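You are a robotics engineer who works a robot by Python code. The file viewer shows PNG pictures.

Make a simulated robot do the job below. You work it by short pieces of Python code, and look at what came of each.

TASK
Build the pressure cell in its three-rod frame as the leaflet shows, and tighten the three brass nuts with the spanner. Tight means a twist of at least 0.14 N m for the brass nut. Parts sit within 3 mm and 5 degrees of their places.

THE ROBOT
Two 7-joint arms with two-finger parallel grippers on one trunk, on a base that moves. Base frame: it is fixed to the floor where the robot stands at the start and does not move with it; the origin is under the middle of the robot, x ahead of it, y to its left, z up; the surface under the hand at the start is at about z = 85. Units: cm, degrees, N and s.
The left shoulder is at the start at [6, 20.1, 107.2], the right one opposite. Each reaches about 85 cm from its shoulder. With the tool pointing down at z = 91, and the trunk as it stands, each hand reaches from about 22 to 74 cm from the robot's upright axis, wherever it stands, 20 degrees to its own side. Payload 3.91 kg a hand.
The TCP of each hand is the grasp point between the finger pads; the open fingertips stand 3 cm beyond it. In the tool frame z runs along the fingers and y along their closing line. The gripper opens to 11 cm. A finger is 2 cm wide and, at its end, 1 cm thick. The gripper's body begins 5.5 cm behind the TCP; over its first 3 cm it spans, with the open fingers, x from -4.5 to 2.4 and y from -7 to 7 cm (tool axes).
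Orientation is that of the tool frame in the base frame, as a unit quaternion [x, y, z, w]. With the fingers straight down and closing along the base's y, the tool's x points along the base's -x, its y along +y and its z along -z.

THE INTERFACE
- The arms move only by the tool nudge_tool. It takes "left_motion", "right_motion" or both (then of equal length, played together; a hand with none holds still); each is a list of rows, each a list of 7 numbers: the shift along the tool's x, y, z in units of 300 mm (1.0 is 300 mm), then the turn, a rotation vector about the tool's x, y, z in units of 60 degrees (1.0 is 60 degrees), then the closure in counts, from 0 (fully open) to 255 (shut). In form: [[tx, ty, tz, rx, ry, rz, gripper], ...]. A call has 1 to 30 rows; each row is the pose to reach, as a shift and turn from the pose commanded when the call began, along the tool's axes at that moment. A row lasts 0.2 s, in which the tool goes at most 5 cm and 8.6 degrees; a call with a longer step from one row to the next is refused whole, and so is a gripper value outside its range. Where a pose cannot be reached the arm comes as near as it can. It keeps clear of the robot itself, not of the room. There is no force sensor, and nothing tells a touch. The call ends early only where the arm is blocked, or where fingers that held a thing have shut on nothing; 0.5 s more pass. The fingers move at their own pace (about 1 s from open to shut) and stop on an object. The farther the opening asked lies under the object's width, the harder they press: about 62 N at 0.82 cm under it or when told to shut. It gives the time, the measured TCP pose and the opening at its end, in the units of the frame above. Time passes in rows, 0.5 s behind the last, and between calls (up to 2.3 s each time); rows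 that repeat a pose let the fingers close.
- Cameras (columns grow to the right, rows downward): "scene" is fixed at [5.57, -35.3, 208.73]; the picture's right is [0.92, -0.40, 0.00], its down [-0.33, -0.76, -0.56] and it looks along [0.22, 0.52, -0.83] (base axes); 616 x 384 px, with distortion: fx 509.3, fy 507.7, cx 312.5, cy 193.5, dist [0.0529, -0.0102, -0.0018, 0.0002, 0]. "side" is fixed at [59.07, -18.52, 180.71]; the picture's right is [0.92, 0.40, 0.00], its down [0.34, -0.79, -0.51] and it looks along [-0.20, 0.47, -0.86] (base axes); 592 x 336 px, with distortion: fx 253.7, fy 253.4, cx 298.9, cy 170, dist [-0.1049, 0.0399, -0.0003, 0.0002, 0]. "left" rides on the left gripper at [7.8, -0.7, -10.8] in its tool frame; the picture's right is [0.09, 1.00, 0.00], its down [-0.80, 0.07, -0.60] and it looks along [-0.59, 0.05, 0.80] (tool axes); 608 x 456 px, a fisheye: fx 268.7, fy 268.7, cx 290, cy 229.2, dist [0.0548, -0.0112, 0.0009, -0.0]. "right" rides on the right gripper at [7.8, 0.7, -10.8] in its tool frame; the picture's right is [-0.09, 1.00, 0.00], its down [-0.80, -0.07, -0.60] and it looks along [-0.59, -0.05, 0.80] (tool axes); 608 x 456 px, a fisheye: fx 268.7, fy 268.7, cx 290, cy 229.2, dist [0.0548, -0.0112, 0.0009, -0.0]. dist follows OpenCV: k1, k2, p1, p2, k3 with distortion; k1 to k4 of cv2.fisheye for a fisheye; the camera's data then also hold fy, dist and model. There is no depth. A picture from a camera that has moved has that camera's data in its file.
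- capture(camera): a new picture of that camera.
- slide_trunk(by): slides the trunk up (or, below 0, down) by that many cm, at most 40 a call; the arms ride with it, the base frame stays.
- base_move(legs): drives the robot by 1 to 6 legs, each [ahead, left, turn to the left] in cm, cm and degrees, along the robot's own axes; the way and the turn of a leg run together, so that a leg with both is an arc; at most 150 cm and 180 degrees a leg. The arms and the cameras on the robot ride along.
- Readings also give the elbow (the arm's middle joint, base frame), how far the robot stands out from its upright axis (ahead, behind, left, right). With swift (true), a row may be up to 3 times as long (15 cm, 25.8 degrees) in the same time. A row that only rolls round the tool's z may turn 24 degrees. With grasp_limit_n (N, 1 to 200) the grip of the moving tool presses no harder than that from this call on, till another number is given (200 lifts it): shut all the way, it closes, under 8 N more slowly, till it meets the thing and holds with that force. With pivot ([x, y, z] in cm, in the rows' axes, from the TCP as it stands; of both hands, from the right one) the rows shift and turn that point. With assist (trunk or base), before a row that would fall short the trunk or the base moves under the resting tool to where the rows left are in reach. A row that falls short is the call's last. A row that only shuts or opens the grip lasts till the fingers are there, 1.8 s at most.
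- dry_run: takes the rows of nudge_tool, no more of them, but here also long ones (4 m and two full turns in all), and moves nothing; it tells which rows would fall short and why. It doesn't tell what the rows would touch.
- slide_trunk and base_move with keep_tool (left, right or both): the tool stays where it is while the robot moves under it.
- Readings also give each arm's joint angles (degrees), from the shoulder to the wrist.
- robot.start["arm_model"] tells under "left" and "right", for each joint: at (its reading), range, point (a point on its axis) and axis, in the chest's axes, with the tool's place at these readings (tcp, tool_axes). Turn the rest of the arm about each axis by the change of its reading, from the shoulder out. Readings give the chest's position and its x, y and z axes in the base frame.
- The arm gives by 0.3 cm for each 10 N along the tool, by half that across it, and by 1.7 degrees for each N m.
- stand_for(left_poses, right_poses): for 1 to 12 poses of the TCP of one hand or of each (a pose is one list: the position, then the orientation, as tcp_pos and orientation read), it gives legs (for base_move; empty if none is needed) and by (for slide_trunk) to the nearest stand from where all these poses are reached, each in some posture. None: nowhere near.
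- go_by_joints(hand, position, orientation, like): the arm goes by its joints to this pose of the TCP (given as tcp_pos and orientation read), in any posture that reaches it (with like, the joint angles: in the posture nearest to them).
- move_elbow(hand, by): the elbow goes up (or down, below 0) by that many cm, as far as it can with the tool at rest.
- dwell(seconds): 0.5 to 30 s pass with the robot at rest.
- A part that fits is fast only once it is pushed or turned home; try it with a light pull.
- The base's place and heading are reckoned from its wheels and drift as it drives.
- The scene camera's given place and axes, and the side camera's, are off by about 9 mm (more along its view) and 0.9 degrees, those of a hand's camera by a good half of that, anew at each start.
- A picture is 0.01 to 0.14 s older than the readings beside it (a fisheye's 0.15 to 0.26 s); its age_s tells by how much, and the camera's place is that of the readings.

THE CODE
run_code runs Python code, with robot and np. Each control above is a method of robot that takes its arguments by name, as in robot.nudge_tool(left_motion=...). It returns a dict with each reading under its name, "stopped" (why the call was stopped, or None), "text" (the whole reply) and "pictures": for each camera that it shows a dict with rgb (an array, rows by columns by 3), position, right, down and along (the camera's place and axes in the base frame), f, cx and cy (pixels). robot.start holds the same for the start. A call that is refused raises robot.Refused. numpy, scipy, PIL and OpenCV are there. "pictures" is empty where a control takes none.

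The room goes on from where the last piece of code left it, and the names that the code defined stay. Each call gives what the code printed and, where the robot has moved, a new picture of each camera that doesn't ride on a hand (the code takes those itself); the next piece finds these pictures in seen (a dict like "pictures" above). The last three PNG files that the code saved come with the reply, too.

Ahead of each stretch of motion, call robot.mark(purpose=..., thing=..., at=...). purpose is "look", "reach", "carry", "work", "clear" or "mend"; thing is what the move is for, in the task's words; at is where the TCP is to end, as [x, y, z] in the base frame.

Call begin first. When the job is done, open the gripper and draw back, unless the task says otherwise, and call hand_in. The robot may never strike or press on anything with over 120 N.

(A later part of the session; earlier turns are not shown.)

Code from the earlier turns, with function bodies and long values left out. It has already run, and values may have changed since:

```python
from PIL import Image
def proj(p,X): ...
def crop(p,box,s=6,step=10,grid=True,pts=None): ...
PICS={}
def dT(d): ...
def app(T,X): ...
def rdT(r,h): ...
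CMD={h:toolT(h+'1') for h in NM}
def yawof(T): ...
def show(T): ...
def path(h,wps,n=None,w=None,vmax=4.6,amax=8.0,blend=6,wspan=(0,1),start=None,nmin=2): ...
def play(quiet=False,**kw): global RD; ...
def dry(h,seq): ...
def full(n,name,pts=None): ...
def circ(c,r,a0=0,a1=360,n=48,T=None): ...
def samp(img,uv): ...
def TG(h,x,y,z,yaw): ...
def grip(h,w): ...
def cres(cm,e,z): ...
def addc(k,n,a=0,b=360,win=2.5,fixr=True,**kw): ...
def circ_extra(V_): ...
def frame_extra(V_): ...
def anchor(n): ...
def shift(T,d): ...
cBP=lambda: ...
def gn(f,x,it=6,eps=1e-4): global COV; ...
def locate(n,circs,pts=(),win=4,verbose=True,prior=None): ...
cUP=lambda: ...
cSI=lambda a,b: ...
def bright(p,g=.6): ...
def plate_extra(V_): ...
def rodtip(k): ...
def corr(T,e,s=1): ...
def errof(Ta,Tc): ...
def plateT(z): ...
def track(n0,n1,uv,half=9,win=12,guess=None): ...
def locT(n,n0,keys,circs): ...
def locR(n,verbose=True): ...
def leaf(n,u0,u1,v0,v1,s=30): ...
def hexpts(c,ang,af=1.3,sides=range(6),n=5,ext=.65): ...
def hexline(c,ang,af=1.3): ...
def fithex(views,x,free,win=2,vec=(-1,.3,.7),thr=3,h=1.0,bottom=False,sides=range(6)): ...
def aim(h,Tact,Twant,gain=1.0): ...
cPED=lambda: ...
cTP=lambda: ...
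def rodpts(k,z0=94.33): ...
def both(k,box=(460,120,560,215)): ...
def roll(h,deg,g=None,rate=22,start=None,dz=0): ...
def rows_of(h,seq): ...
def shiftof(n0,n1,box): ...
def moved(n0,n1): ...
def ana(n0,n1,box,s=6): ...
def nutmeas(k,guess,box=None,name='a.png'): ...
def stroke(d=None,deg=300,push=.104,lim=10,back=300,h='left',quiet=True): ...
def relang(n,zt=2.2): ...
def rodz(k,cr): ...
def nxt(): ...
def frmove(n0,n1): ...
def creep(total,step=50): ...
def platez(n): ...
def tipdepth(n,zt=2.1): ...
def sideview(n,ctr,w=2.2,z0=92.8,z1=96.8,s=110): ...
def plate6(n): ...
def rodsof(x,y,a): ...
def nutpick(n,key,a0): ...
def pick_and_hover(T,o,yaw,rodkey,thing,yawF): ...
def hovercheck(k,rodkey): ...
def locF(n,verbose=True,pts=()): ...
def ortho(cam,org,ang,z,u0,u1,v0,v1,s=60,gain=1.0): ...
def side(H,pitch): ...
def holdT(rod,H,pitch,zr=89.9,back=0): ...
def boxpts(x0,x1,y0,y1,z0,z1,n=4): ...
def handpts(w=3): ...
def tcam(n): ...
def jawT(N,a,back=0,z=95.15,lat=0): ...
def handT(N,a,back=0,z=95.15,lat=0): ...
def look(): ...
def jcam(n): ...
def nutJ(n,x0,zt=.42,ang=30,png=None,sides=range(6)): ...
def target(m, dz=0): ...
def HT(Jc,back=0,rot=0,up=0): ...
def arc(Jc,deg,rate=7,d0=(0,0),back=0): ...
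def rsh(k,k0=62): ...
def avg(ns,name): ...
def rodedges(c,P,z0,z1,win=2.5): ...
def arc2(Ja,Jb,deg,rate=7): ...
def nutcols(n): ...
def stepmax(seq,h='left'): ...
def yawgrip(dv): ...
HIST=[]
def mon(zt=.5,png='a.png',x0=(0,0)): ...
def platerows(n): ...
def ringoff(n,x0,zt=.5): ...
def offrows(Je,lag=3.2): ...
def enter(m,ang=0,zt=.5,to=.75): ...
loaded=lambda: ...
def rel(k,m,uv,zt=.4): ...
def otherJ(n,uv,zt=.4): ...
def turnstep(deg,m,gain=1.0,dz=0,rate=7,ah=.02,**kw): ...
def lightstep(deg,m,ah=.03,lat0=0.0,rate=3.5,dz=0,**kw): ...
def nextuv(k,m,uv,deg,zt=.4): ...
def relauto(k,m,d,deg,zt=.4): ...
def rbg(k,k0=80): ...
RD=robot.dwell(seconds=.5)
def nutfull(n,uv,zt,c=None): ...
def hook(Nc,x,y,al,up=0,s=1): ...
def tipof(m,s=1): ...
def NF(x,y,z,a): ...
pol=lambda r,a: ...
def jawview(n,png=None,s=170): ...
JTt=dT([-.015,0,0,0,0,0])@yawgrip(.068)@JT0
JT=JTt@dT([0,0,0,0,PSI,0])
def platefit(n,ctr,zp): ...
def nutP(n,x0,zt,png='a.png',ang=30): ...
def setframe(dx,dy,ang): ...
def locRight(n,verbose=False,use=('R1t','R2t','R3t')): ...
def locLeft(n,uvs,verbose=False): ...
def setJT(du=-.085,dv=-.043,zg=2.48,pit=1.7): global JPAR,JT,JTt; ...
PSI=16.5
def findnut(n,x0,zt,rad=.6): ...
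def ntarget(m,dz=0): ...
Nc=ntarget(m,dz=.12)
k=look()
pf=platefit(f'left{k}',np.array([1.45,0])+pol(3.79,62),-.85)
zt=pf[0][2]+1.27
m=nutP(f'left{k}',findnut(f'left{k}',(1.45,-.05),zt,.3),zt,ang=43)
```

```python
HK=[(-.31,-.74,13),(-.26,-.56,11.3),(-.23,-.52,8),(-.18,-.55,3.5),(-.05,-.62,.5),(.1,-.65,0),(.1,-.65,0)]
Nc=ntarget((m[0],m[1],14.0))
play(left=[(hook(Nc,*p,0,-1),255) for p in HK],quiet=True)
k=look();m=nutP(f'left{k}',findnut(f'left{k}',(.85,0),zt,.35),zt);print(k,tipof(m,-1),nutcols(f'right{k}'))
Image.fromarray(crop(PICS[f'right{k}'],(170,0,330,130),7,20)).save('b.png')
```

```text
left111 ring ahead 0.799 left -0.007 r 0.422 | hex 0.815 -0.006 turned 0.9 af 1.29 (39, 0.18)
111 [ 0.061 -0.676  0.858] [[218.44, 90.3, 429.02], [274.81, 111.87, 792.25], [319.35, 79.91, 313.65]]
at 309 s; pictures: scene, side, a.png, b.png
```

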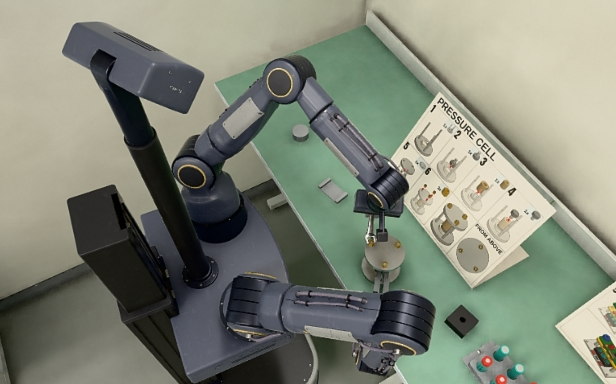

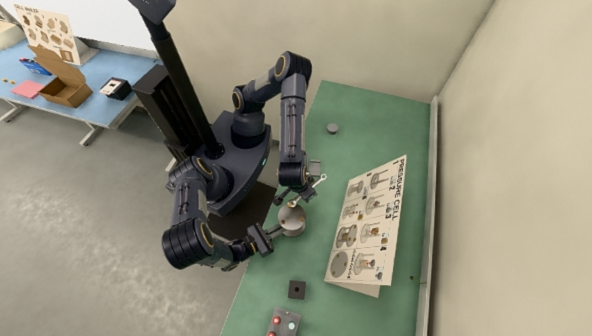

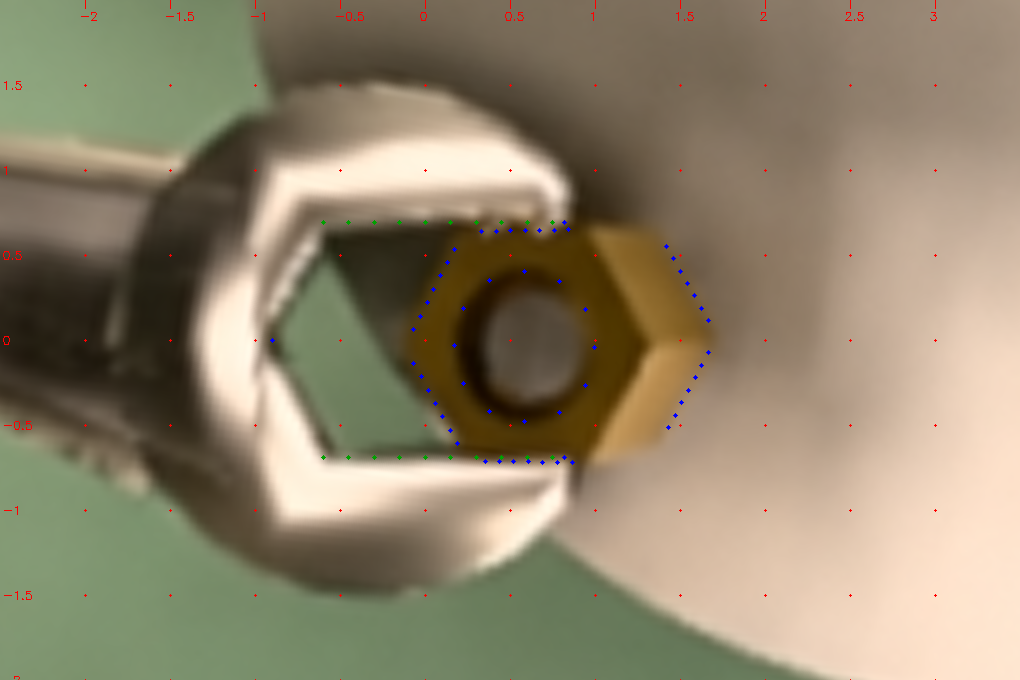

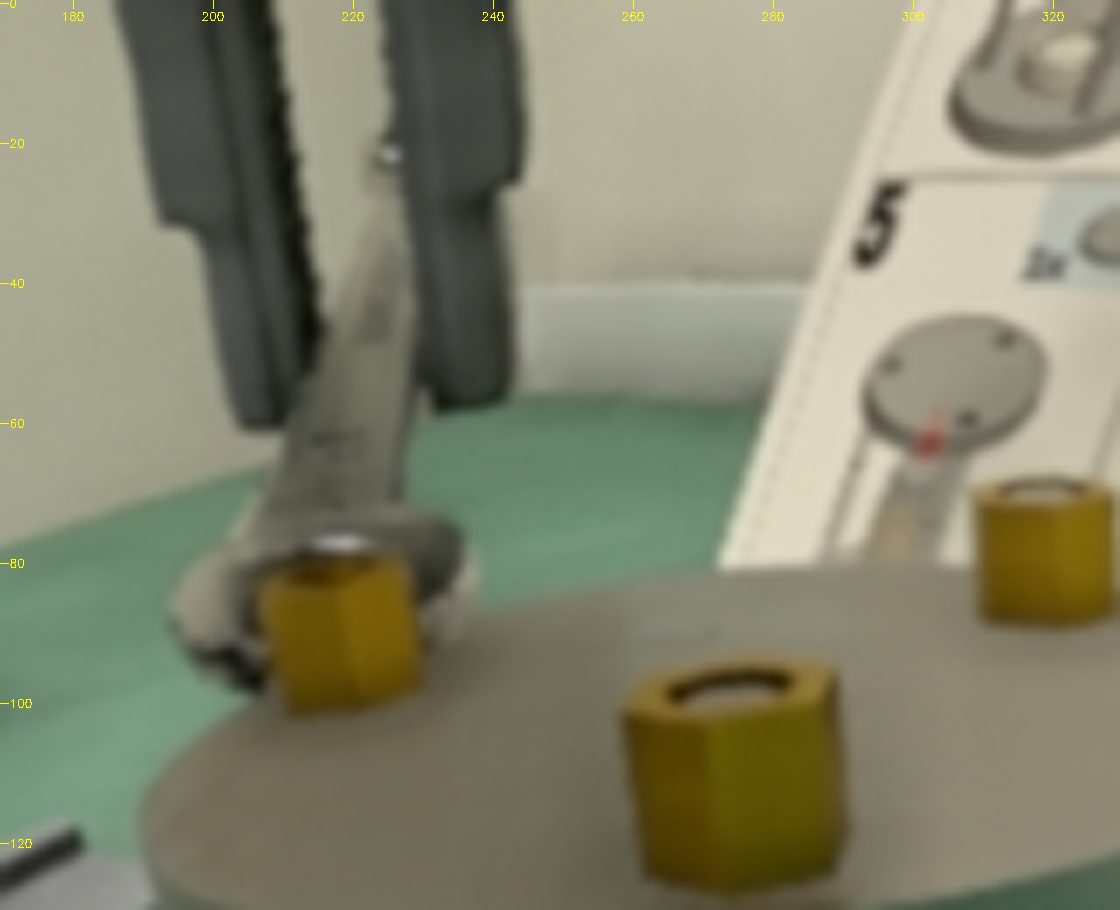

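```python
def prof(deg,rate=7):
    n=2
    while True:
        kk=np.arange(n)+.5;v=np.minimum(1,np.minimum(kk/1.3,(n-kk)/2.0));s=np.cumsum(v)/v.sum()
        if abs(deg)*v.max()/v.sum()<=rate:return s
        n+=1
def arc3(Ja,Jb,deg,rate=7,hold=1):
    r=[(HT(shift(Ja,(Jb[:3,3]-Ja[:3,3])*min(1,2*u)),0,deg*u),255) for u in prof(deg,rate)];return r+r[-1:]*hold
def mon2(zt=.42,x0=(.1,0),png='a.png'):
    k=look();m=nutP(f'left{k}',findnut(f'left{k}',x0,zt,.3),zt,png=png,ang=33);nc=nutcols(f'right{k}')
    P=(CMD['left']@JT@dT([m[0],-m[1],0,0,0,0]))[:2,3];e=errof(rdT(RD,'left'),CMD['left']);a=np.radians(yawof(CMD['left']))
    print(k,'a %.1f'%yawof(CMD['left']@JT),'rd-cmd',e.round(2),'pivot',P.round(2),'w',RD['left_width'],RD['right_width'],'nuts',[x[:2] for x in nc],'R',errof(rdT(RD,'right'),CMD['right']).round(2)[:4],'bg',rbg(k,106)[:2])
    HIST.append((k,m,nc));return k,m,nc
def views(k):
    Image.fromarray(crop(PICS[f'right{k}'],(150,0,450,180),4,20)).save('b.png');full(f'left{k}','c.png',pts=[])
Jc=ntarget((m[0]-.12,m[1],.5));Jc2=Jc.copy();print(show(Jc))
robot.mark(purpose='work',thing='turn the second brass nut down with the spanner',at=HT(Jc,0,145)[:3,3].round(1).tolist())
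play(left=[(HT(Jc,b),255) for b in(.42,.1)]+arc3(Jc,Jc,25),quiet=True)
k,m,nc=mon2();views(k)
```

```text
[41.97, 14.25, 95.33, 75.47, -0.45, -0.15]
left112 ring ahead 0.049 left 0.059 r 0.430 | hex -0.009 0.065 turned 3.4 af 1.41 (41, 0.21)
112 a 50.5 rd-cmd [-0.51 -0.59 -0.23  0.01  0.31  0.25] pivot [41.98 14.18] w 1.3 0.74 nuts [[216.69, 91.21], [274.79, 111.4], [319.28, 79.91]] R [-0.33 -0.54 -0.01  0.07] bg [[-0.14, -0.05], [-0.37, 0.27]]
at 311 s; pictures: scene, side, a.png, b.png, c.png
```

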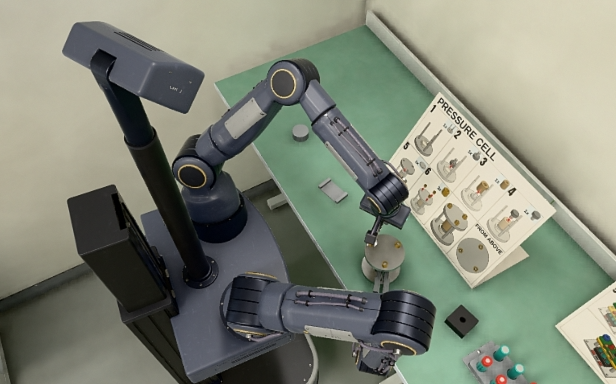

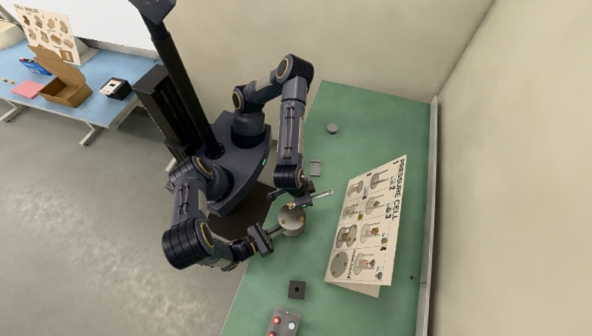

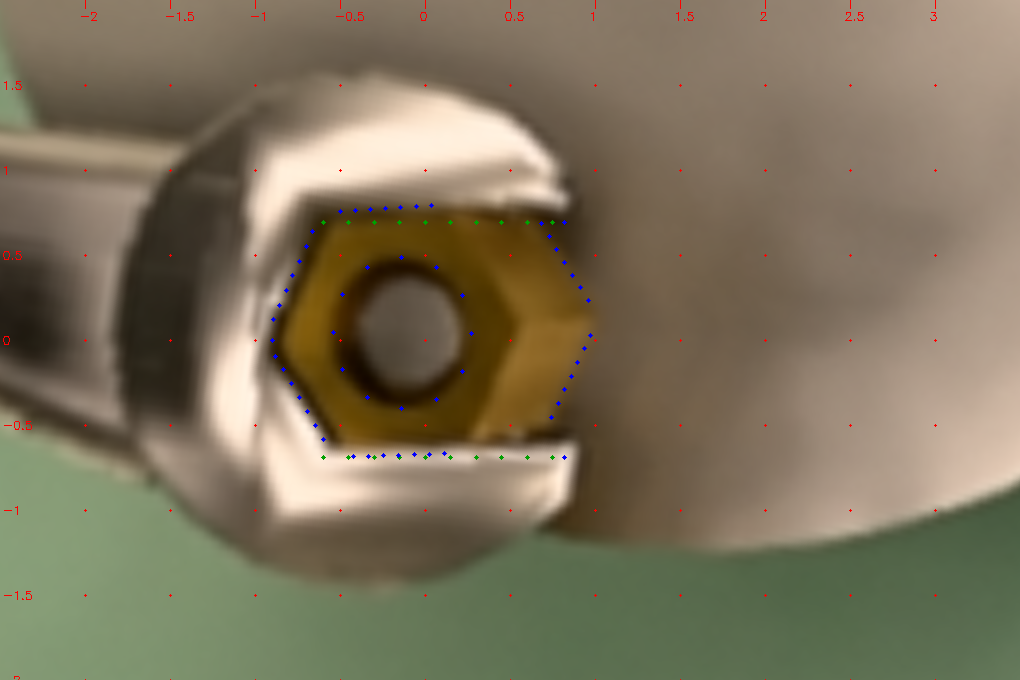

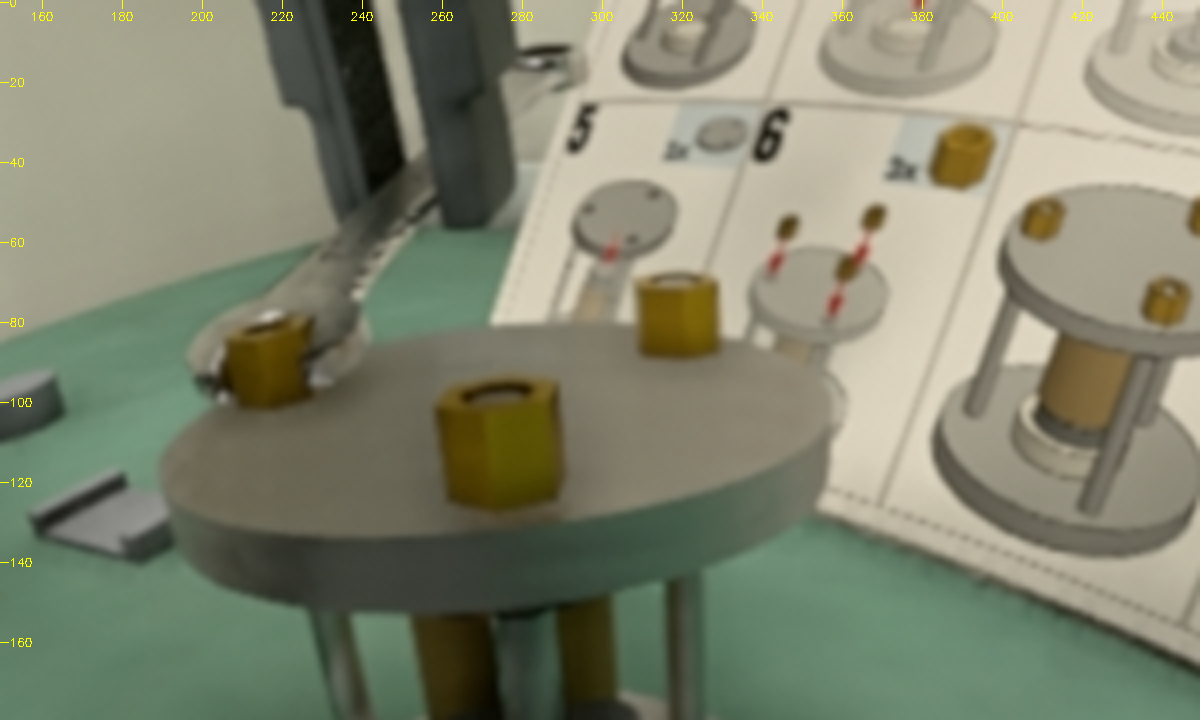

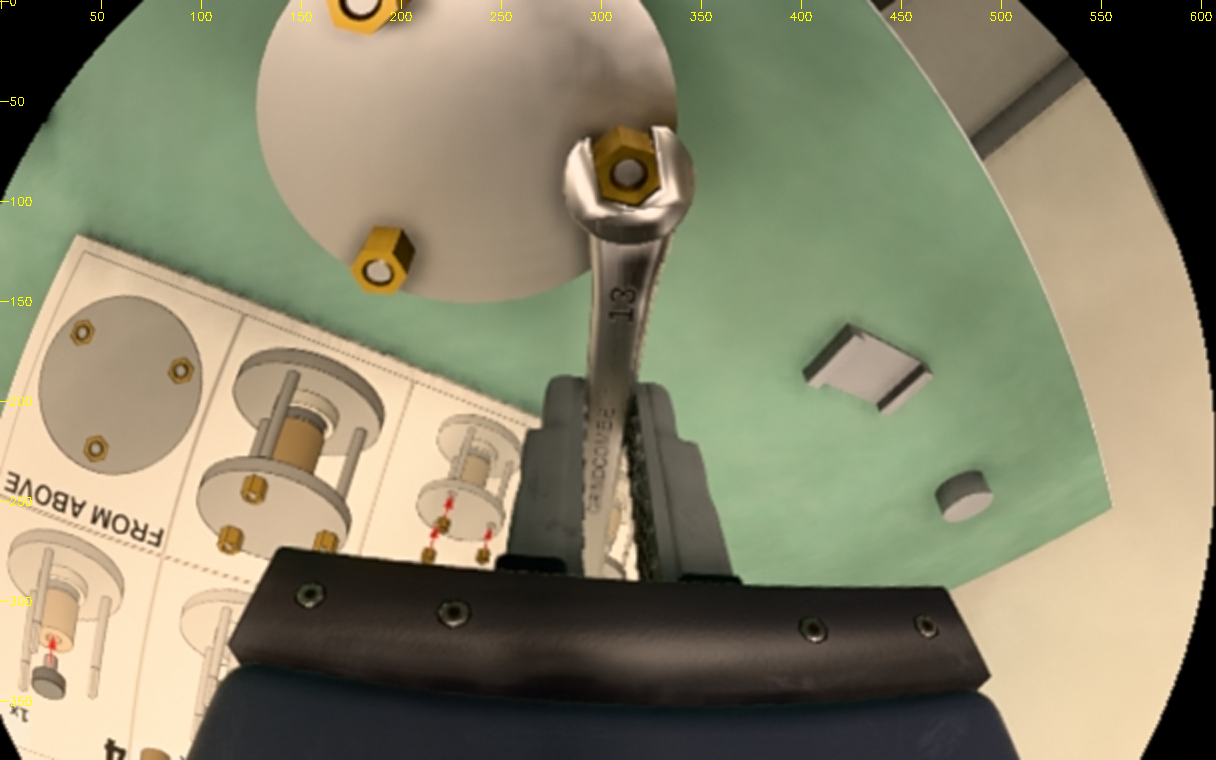

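```python
print('finger tips z',app(rdT(RD,'left'),np.array([[x,y,3] for x in(-1,1) for y in(-1.65,1.65)]))[:,2].round(2))
def step3(deg,m,gain=1.5,ah=.14,dz=0,rate=7,lat0=0.02,**kw):
    Ja=CMD['left']@JT;Jb=Ja@dT([np.clip(m[0]-ah,-.15,.15),-np.clip(gain*(m[1]-lat0),-.15,.15),-dz,0,0,0])
    play(left=arc3(Ja,Jb,deg,rate),quiet=True,**kw)
step3(50,m,gain=2.5)
k,m,nc=mon2();views(k)
```

```text
finger tips z [96.63 96.87 96.02 96.27]
left113 ring ahead 0.057 left 0.123 r 0.423 | hex 0.007 0.140 turned 2.6 af 1.40 (37, 0.19)
113 a 0.5 rd-cmd [-0.52 -0.63 -0.13  0.02  0.67 -0.12] pivot [42.05 14.14] w 1.3 0.74 nuts [[213.99, 88.9], [275.16, 111.77], [319.39, 79.85]] R [-0.34 -0.52 -0.01 -0.23] bg [[-0.04, -0.19], [-0.57, 0.47]]
at 313 s; pictures: scene, side, a.png, b.png, c.png
```

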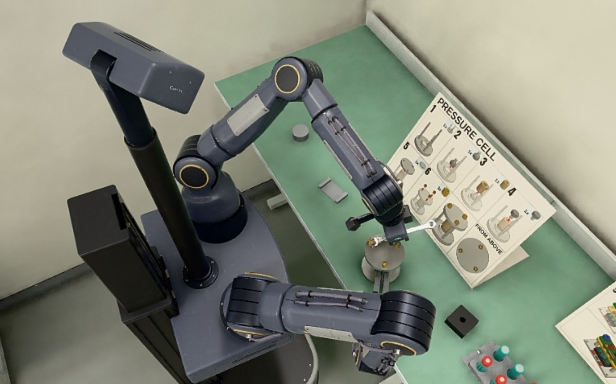

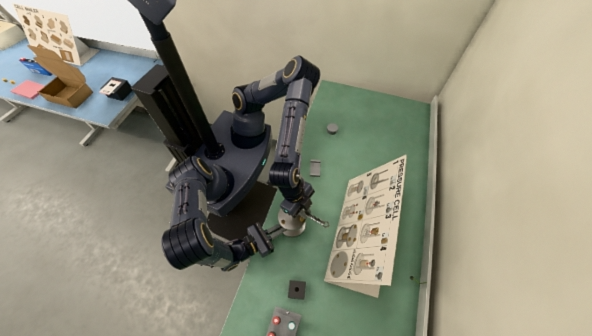

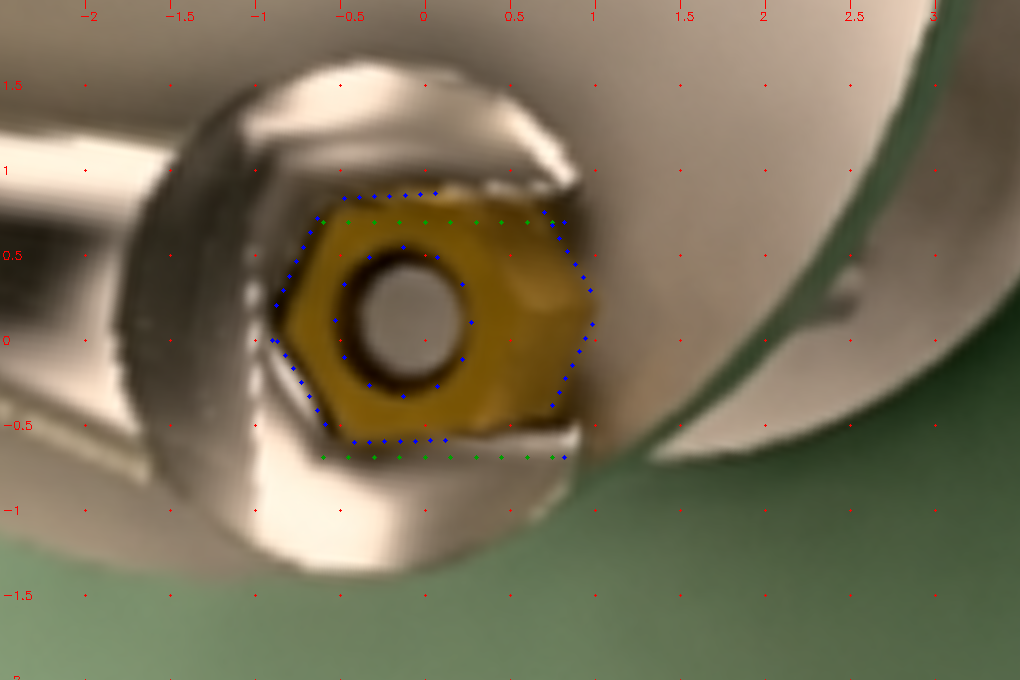

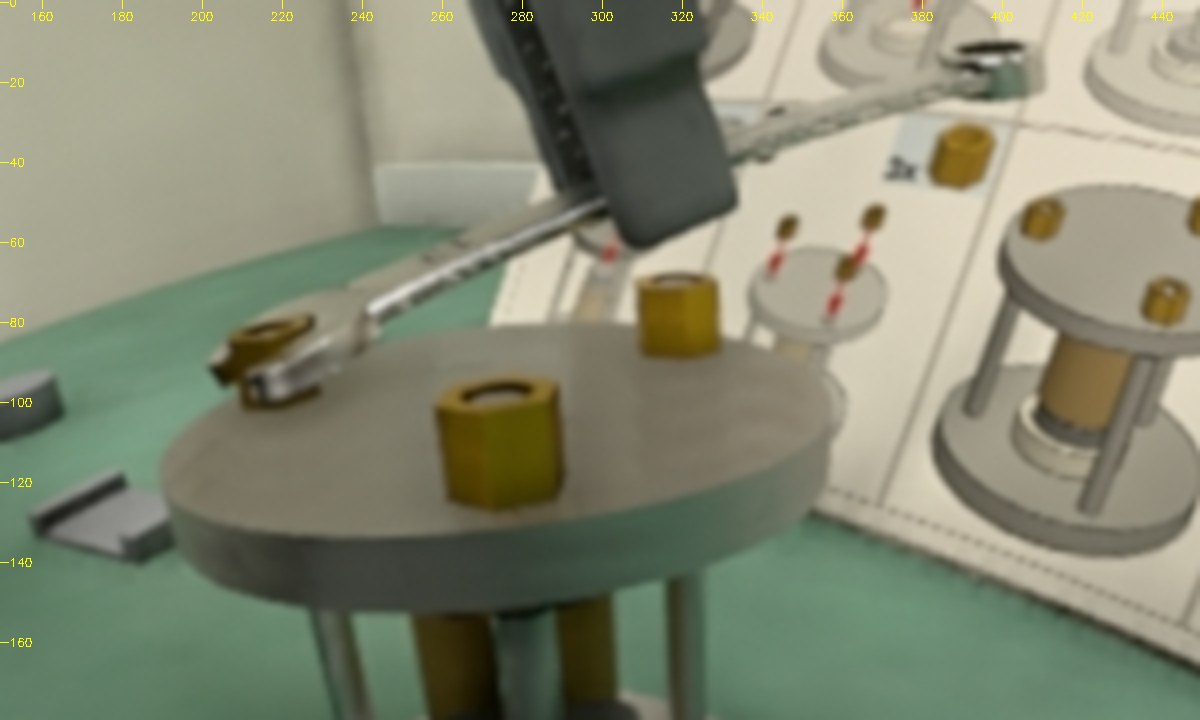

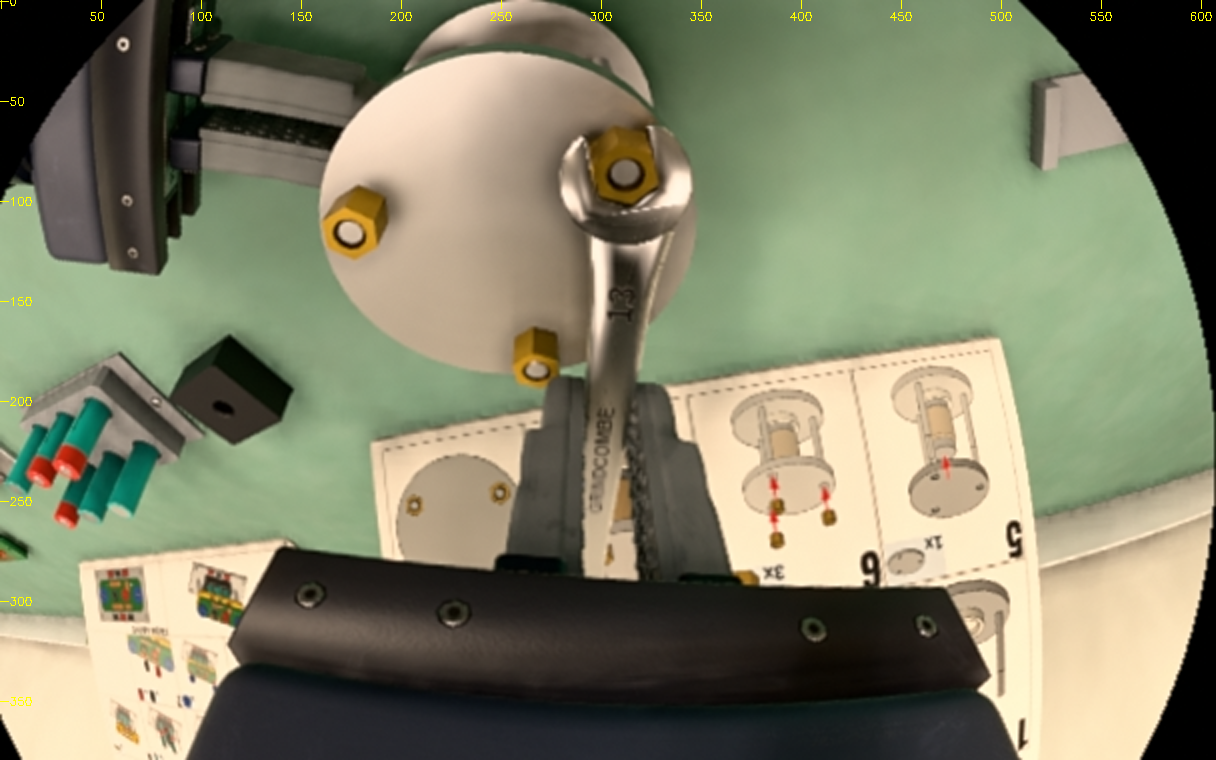

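```python
setJT(du=-.07,dv=.05);m=(m[0],m[1]-.09,m[2])
step3(72,m,gain=2.5,lat0=0)
k,m,nc=mon2();views(k)
```

```text
left114 ring ahead 0.069 left 0.078 r 0.418 | hex 0.058 0.063 turned -0.9 af 1.51 (32, 0.22)
114 a -70.8 rd-cmd [-0.68 -0.69 -0.16  0.13  0.62 -0.67] pivot [42.07 14.13] w 1.31 0.74 nuts [[221.9, 95.44], [274.54, 111.78], [315.28, 76.23]] R [-0.51 -0.35  0.05  0.24] bg [[0.93, 0.73], [-0.02, -0.21]]
at 316 s; pictures: scene, side, a.png, b.png, c.png
```

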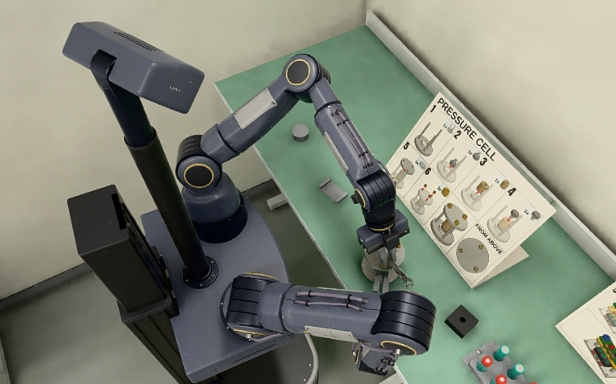

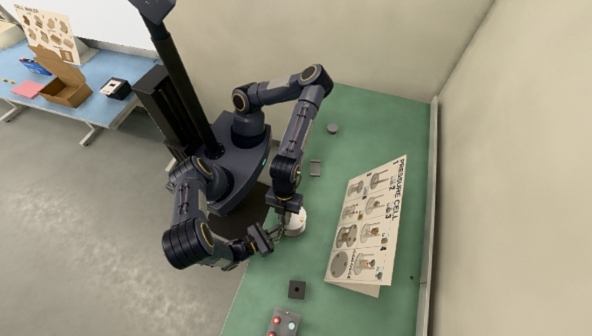

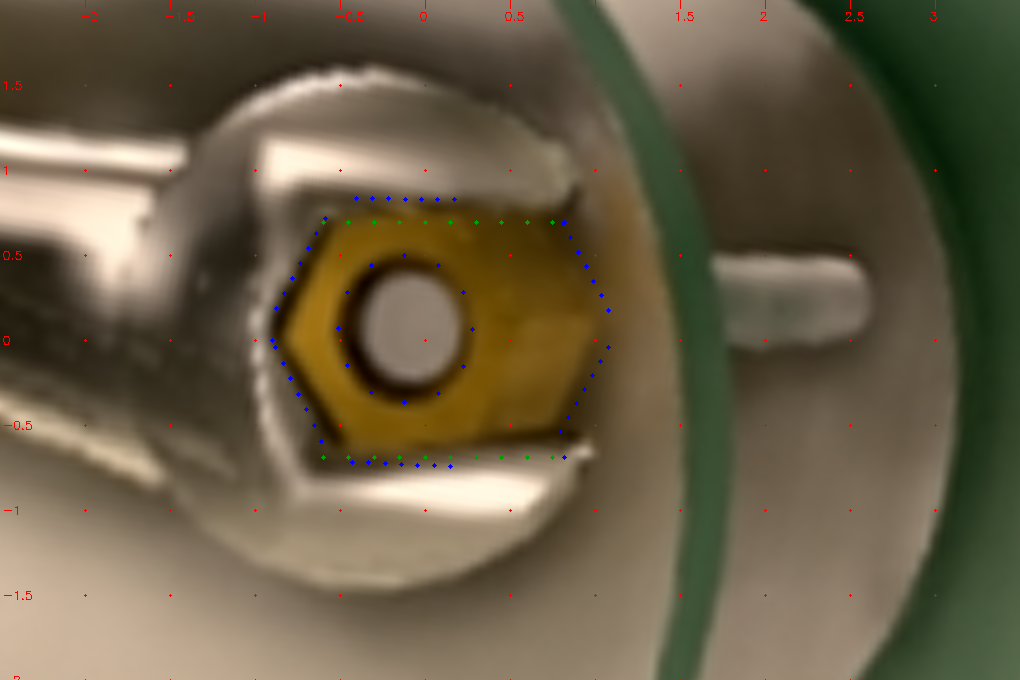

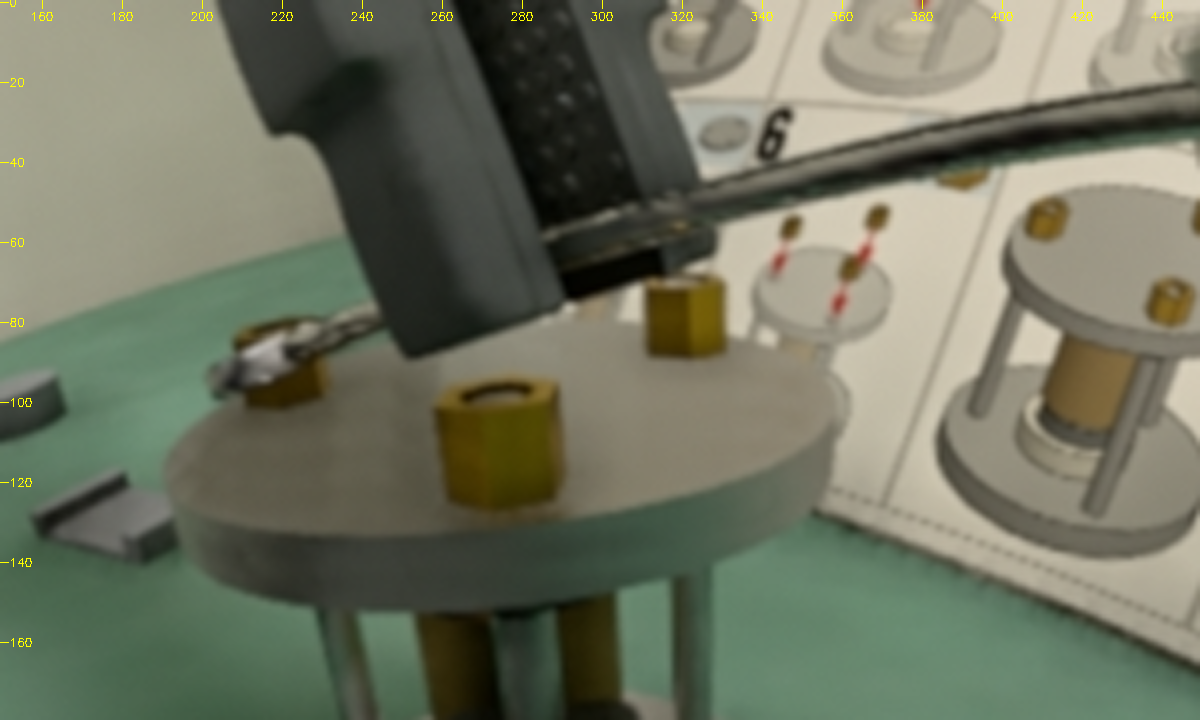

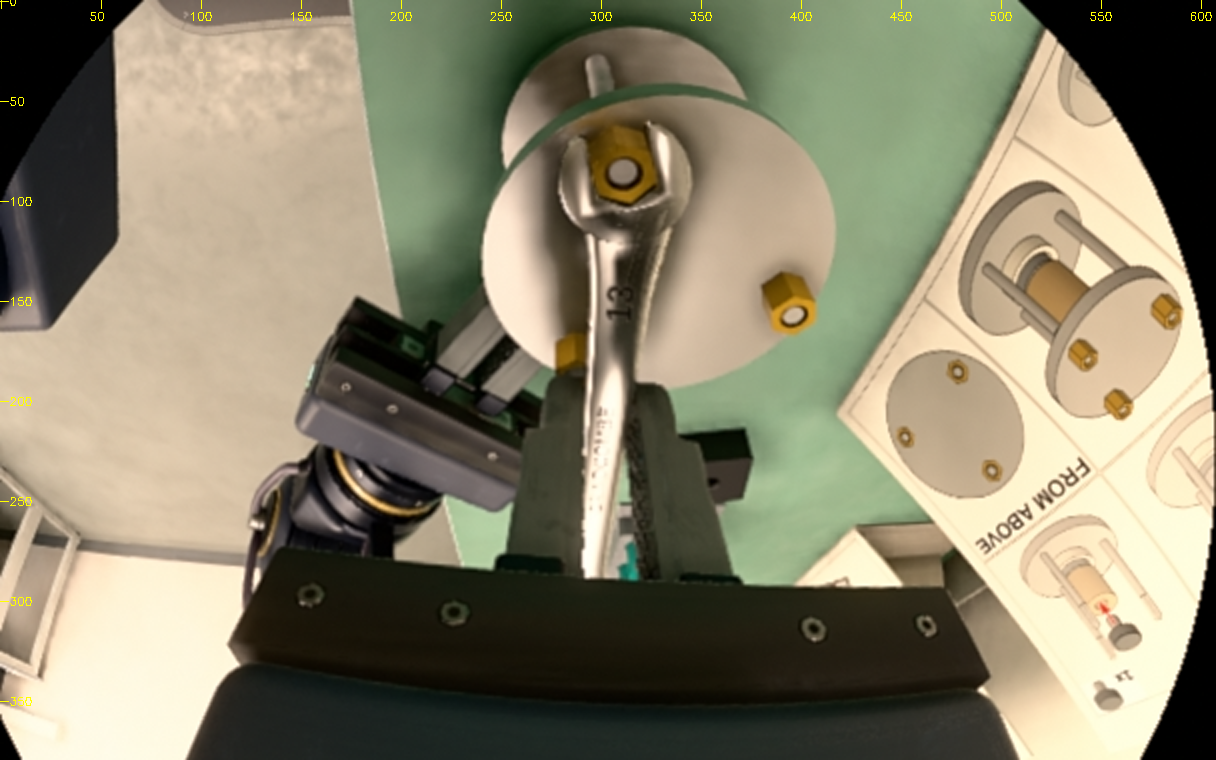

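```python
def reset(Nc,lag=3,pre=(-.85,-.97,17),lift=1.7):
    Je=CMD['left']@JT
    off=[(HT(Je,b,r_,u),255) for b,r_,u in((.15,-.6*lag,0),(.7,-.9*lag,0),(1.45,-lag,.15),(1.8,-lag-3,.9))]
    a0,a1=yawof(Je),yawof(Nc);span=(a1-a0)%360
    wp=[HT(Je,1.3,-18,lift)]
    if span>120: wp.append(HT(shift(Je,(Nc[:3,3]-Je[:3,3])/2),.6,-span/2+10,lift))
    P=hook(Nc,*pre,0,-1)
    wp+=[hook(Nc,-1.3,-.95,pre[2]+27,lift-.1,-1),hook(Nc,-1.5,-.97,pre[2]+11,.45,-1),hook(Nc,pre[0]-.25,pre[1],pre[2]+2.5,.05,-1)]
    return off+path('left',wp,start=off[-1][0],amax=8.4,vmax=4.5)+[(P,255)]*2
Nc=NF(41.92,14.2,95.35,112)
seq=reset(Nc);print(len(seq),stepmax(seq))
for T,g in seq[::2]: print(show(T@JT),app(T,np.array([[7.7,-.5,2.5],[1,-1.6,3],[-9.2,0,2.5]])).round(1).tolist())
dry('left',seq+[(HT(Nc),255)])
```

```text
27 [1.18 8.29]
[42.22, 13.95, 95.32, -68.99, -0.45, -0.37] [[42.0, 14.7, 94.8], [41.5, 8.1, 96.3], [43.9, -1.3, 100.1]]
[42.72, 12.75, 95.48, -67.79, -0.45, -0.37] [[42.5, 13.5, 95.0], [42.1, 6.8, 96.5], [44.7, -2.5, 100.2]]
[42.94, 12.59, 96.36, -62.72, -0.45, -0.37] [[42.6, 13.3, 95.9], [42.9, 6.7, 97.4], [46.3, -2.4, 101.1]]
[42.76, 13.32, 96.99, -48.23, -0.45, -0.37] [[42.3, 13.9, 96.5], [44.2, 7.6, 98.0], [49.7, -0.3, 101.7]]
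[42.27, 13.96, 97.03, -31.68, -0.45, -0.37] [[41.6, 14.4, 96.5], [45.3, 8.8, 98.0], [52.8, 2.8, 101.7]]
[42.08, 14.25, 97.03, -15.12, -0.45, -0.37] [[41.4, 14.5, 96.5], [46.4, 10.2, 98.0], [55.4, 6.6, 101.6]]
[42.31, 14.3, 97.03, 1.42, -0.45, -0.37] [[41.5, 14.3, 96.5], [47.6, 11.6, 98.0], [57.3, 10.7, 101.6]]
[42.23, 14.51, 97.02, 18.0, -0.43, -0.34] [[41.5, 14.3, 96.5], [48.1, 13.5, 98.0], [57.6, 15.4, 101.6]]
[41.75, 15.05, 97.0, 34.55, -0.42, -0.28] [[41.1, 14.7, 96.5], [47.7, 15.7, 97.9], [56.2, 20.2, 101.5]]
[41.69, 15.77, 96.98, 51.11, -0.43, -0.21] [[41.2, 15.2, 96.5], [47.2, 18.1, 97.9], [54.1, 24.9, 101.5]]
[41.91, 16.63, 96.82, 67.66, -0.45, -0.16] [[41.6, 15.9, 96.3], [46.5, 20.4, 97.7], [51.2, 28.9, 101.4]]
[41.7, 16.75, 95.82, 84.22, -0.45, -0.15] [[41.6, 16.0, 95.3], [45.0, 21.7, 96.8], [47.2, 31.1, 100.4]]
[41.7, 16.4, 95.4, 92.5, -0.45, -0.15] [[41.7, 15.6, 94.9], [44.3, 21.8, 96.3], [45.0, 31.4, 100.0]]
[41.76, 16.14, 95.35, 95.0, -0.45, -0.15] [[41.8, 15.4, 94.9], [44.1, 21.6, 96.3], [44.4, 31.3, 99.9]]
every row is in reach
at 316 s; pictures: scene, side
```

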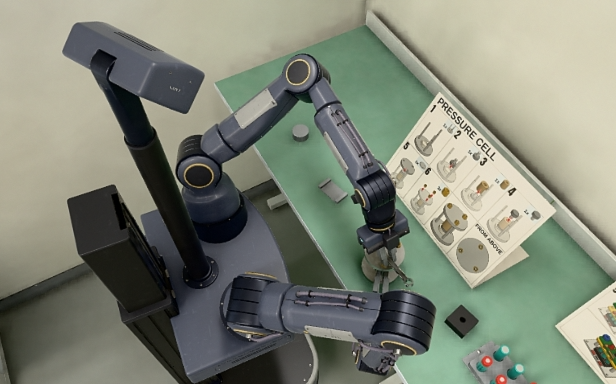

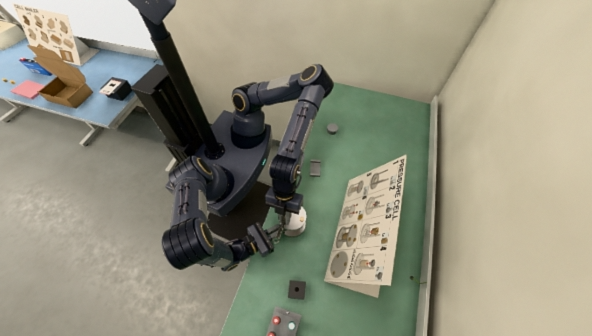

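```python
Nc=NF(41.92,14.2,95.45,112);seq=reset(Nc)
robot.mark(purpose='work',thing='set the spanner on the second brass nut for the next stroke',at=HT(Nc)[:3,3].round(1).tolist())
play(left=seq)
def prelook(x0,cdir,gap,ang=45):
    k=look();n=f'left{k}';p=findnut(n,x0,.3,.5)
    a=cdir-(yawof(CMD['left']@JT)+180);pf=platefit(n,p+pol(3.79,a),-.9);zt=pf[0][2]+1.2+gap;print(k,pf)
    m=nutP(n,findnut(n,p,zt,.15),zt,ang=ang);print(tipof(m,-1),nutcols(f'right{k}'),rbg(k,106)[:2]);return k,m,zt
k,m,zt=prelook((1.9,0),-58,.04);views(k)
```

```text
left cmd [42.79, 21.89, 99.68, 78.68, -1.53, 17.67] rd [42.17, 21.2, 99.49, 78.08, -1.05, 18.02] d [-0.62 -0.69 -0.19] w 1.3 q [-31.2, 49.8, 20.5, 86.8, -38.9, 82.4, 146.7]
t 321.4 stopped None chest [2.74, 25.64, 107.1]
115 (array([ 5.102,  1.846, -0.868,  5.02 ]), 48, np.float64(0.08))
left115 ring ahead 1.702 left 0.108 r 0.424 | hex 1.725 0.110 turned 20.6 af 1.30 (36, 0.11)
[-0.6   -0.825 20.569] [[219.67, 90.9, 372.78], [274.86, 111.77, 780.17], [321.28, 79.81, 313.34]] [[1.01, 1.24], [0.16, -0.02]]
at 321 s; pictures: scene, side, a.png, b.png, c.png
```

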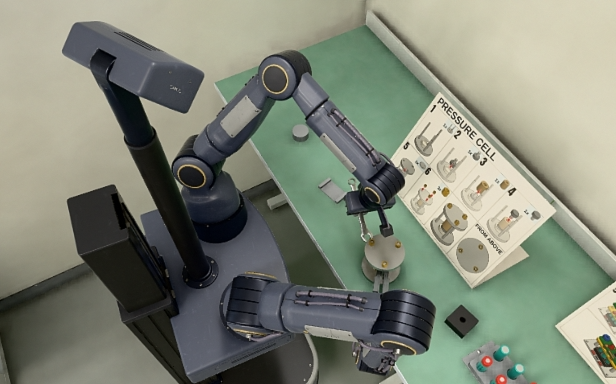

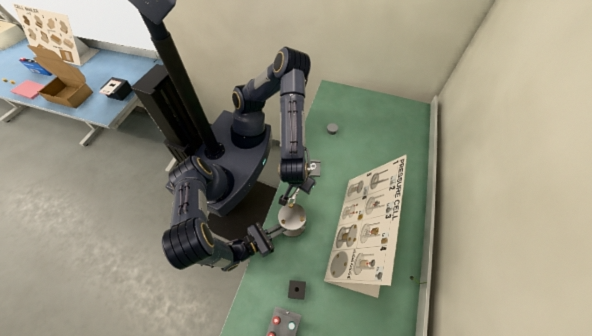

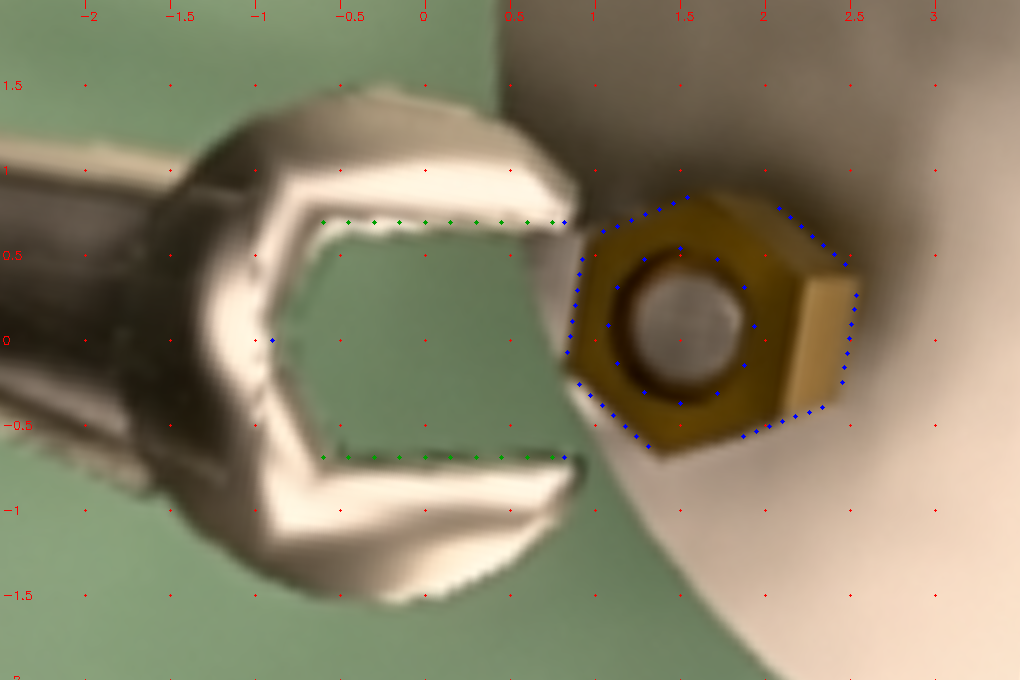

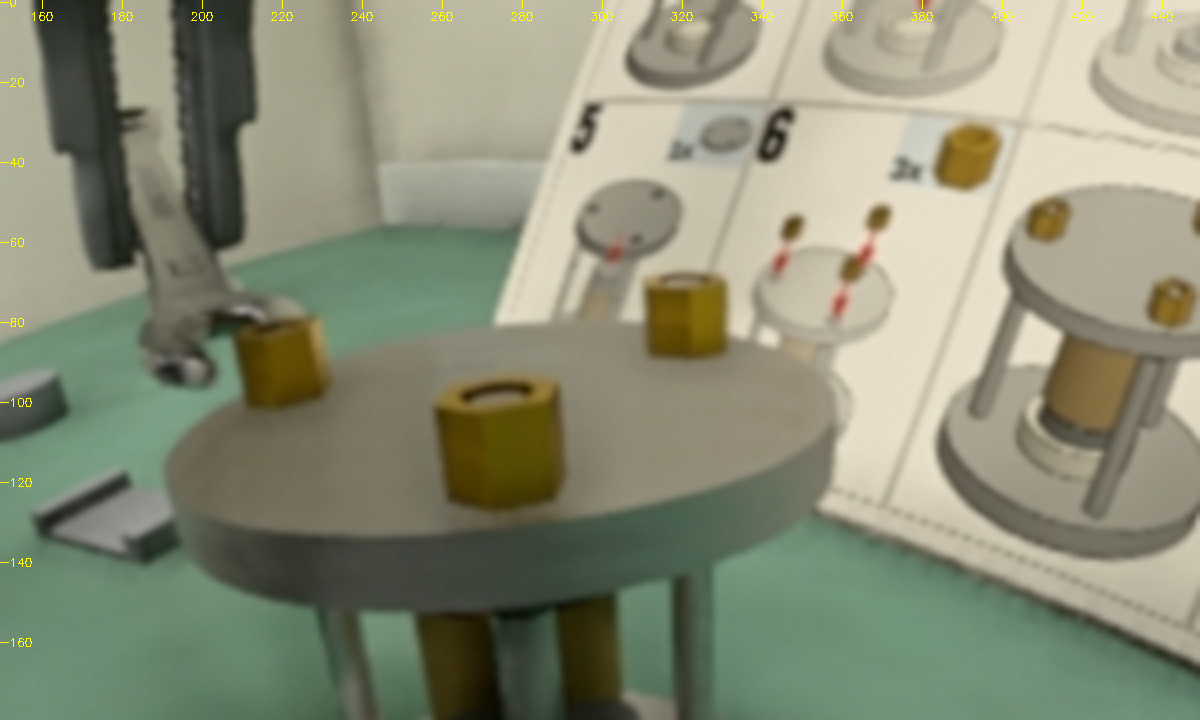

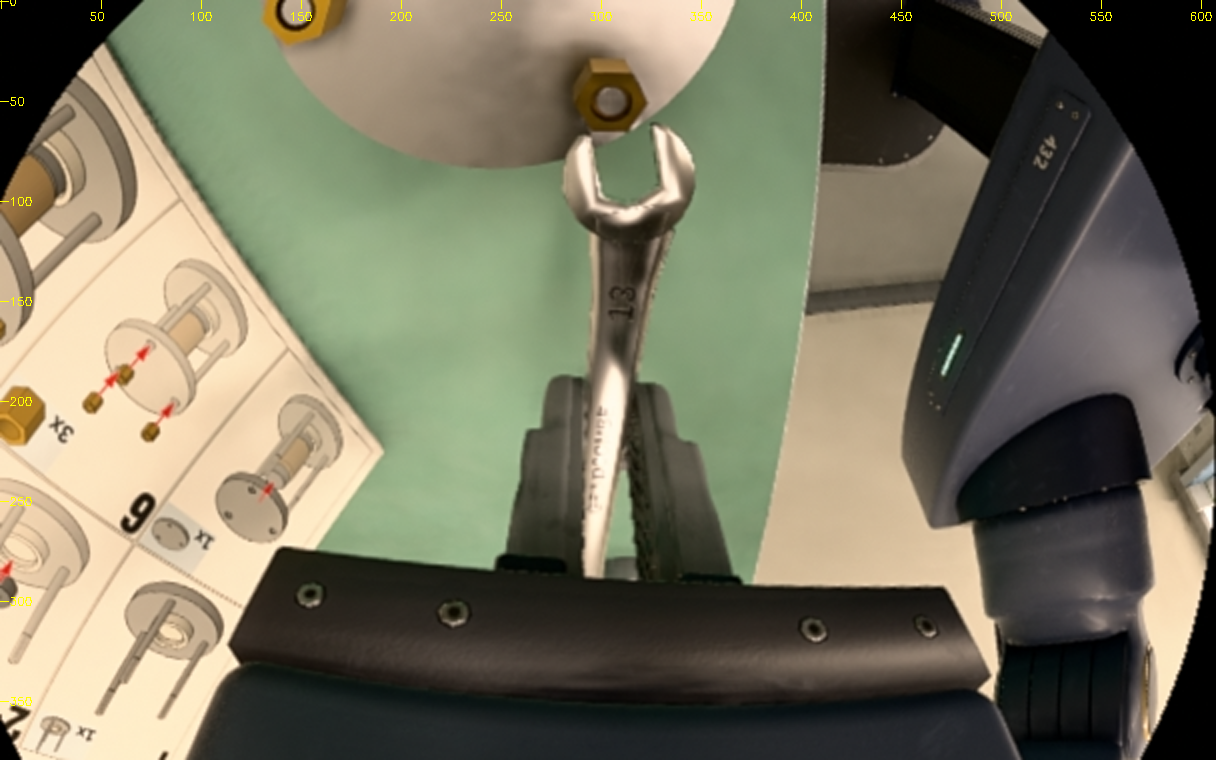

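```python
setJT(du=-.045,dv=.037)
m=nutP(f'left{k}',m[:2],zt,ang=50,png=None);print(tipof(m,-1))
Nc=ntarget(m)
play(left=[(hook(Nc,*p,0,-1),255) for p in[(-.46,-.88,18.5),(-.36,-.86,15.8)]+HK],quiet=True)
k=look();m=nutP(f'left{k}',findnut(f'left{k}',(.85,0),zt,.35),zt);print(k,tipof(m,-1),nutcols(f'right{k}'),RD['left_joint angles'])
Image.fromarray(crop(PICS[f'right{k}'],(140,20,300,130),7,20)).save('b.png')
```

```text
left115 ring ahead 1.679 left 0.130 r 0.424 | hex 1.702 0.133 turned 20.7 af 1.30 (36, 0.10)
[-0.585 -0.798 20.69 ]
left116 ring ahead 0.875 left -0.028 r 0.405 | hex 0.892 -0.028 turned -1.2 af 1.30 (36, 0.12)
116 [-0.039 -0.698 -1.186] [[218.95, 90.45, 378.36], [274.9, 111.77, 776.41], [321.22, 79.8, 312.54]] [-32.7, 50.0, 18.5, 85.9, -31.3, 83.1, 164.8]
at 324 s; pictures: scene, side, a.png, b.png
```

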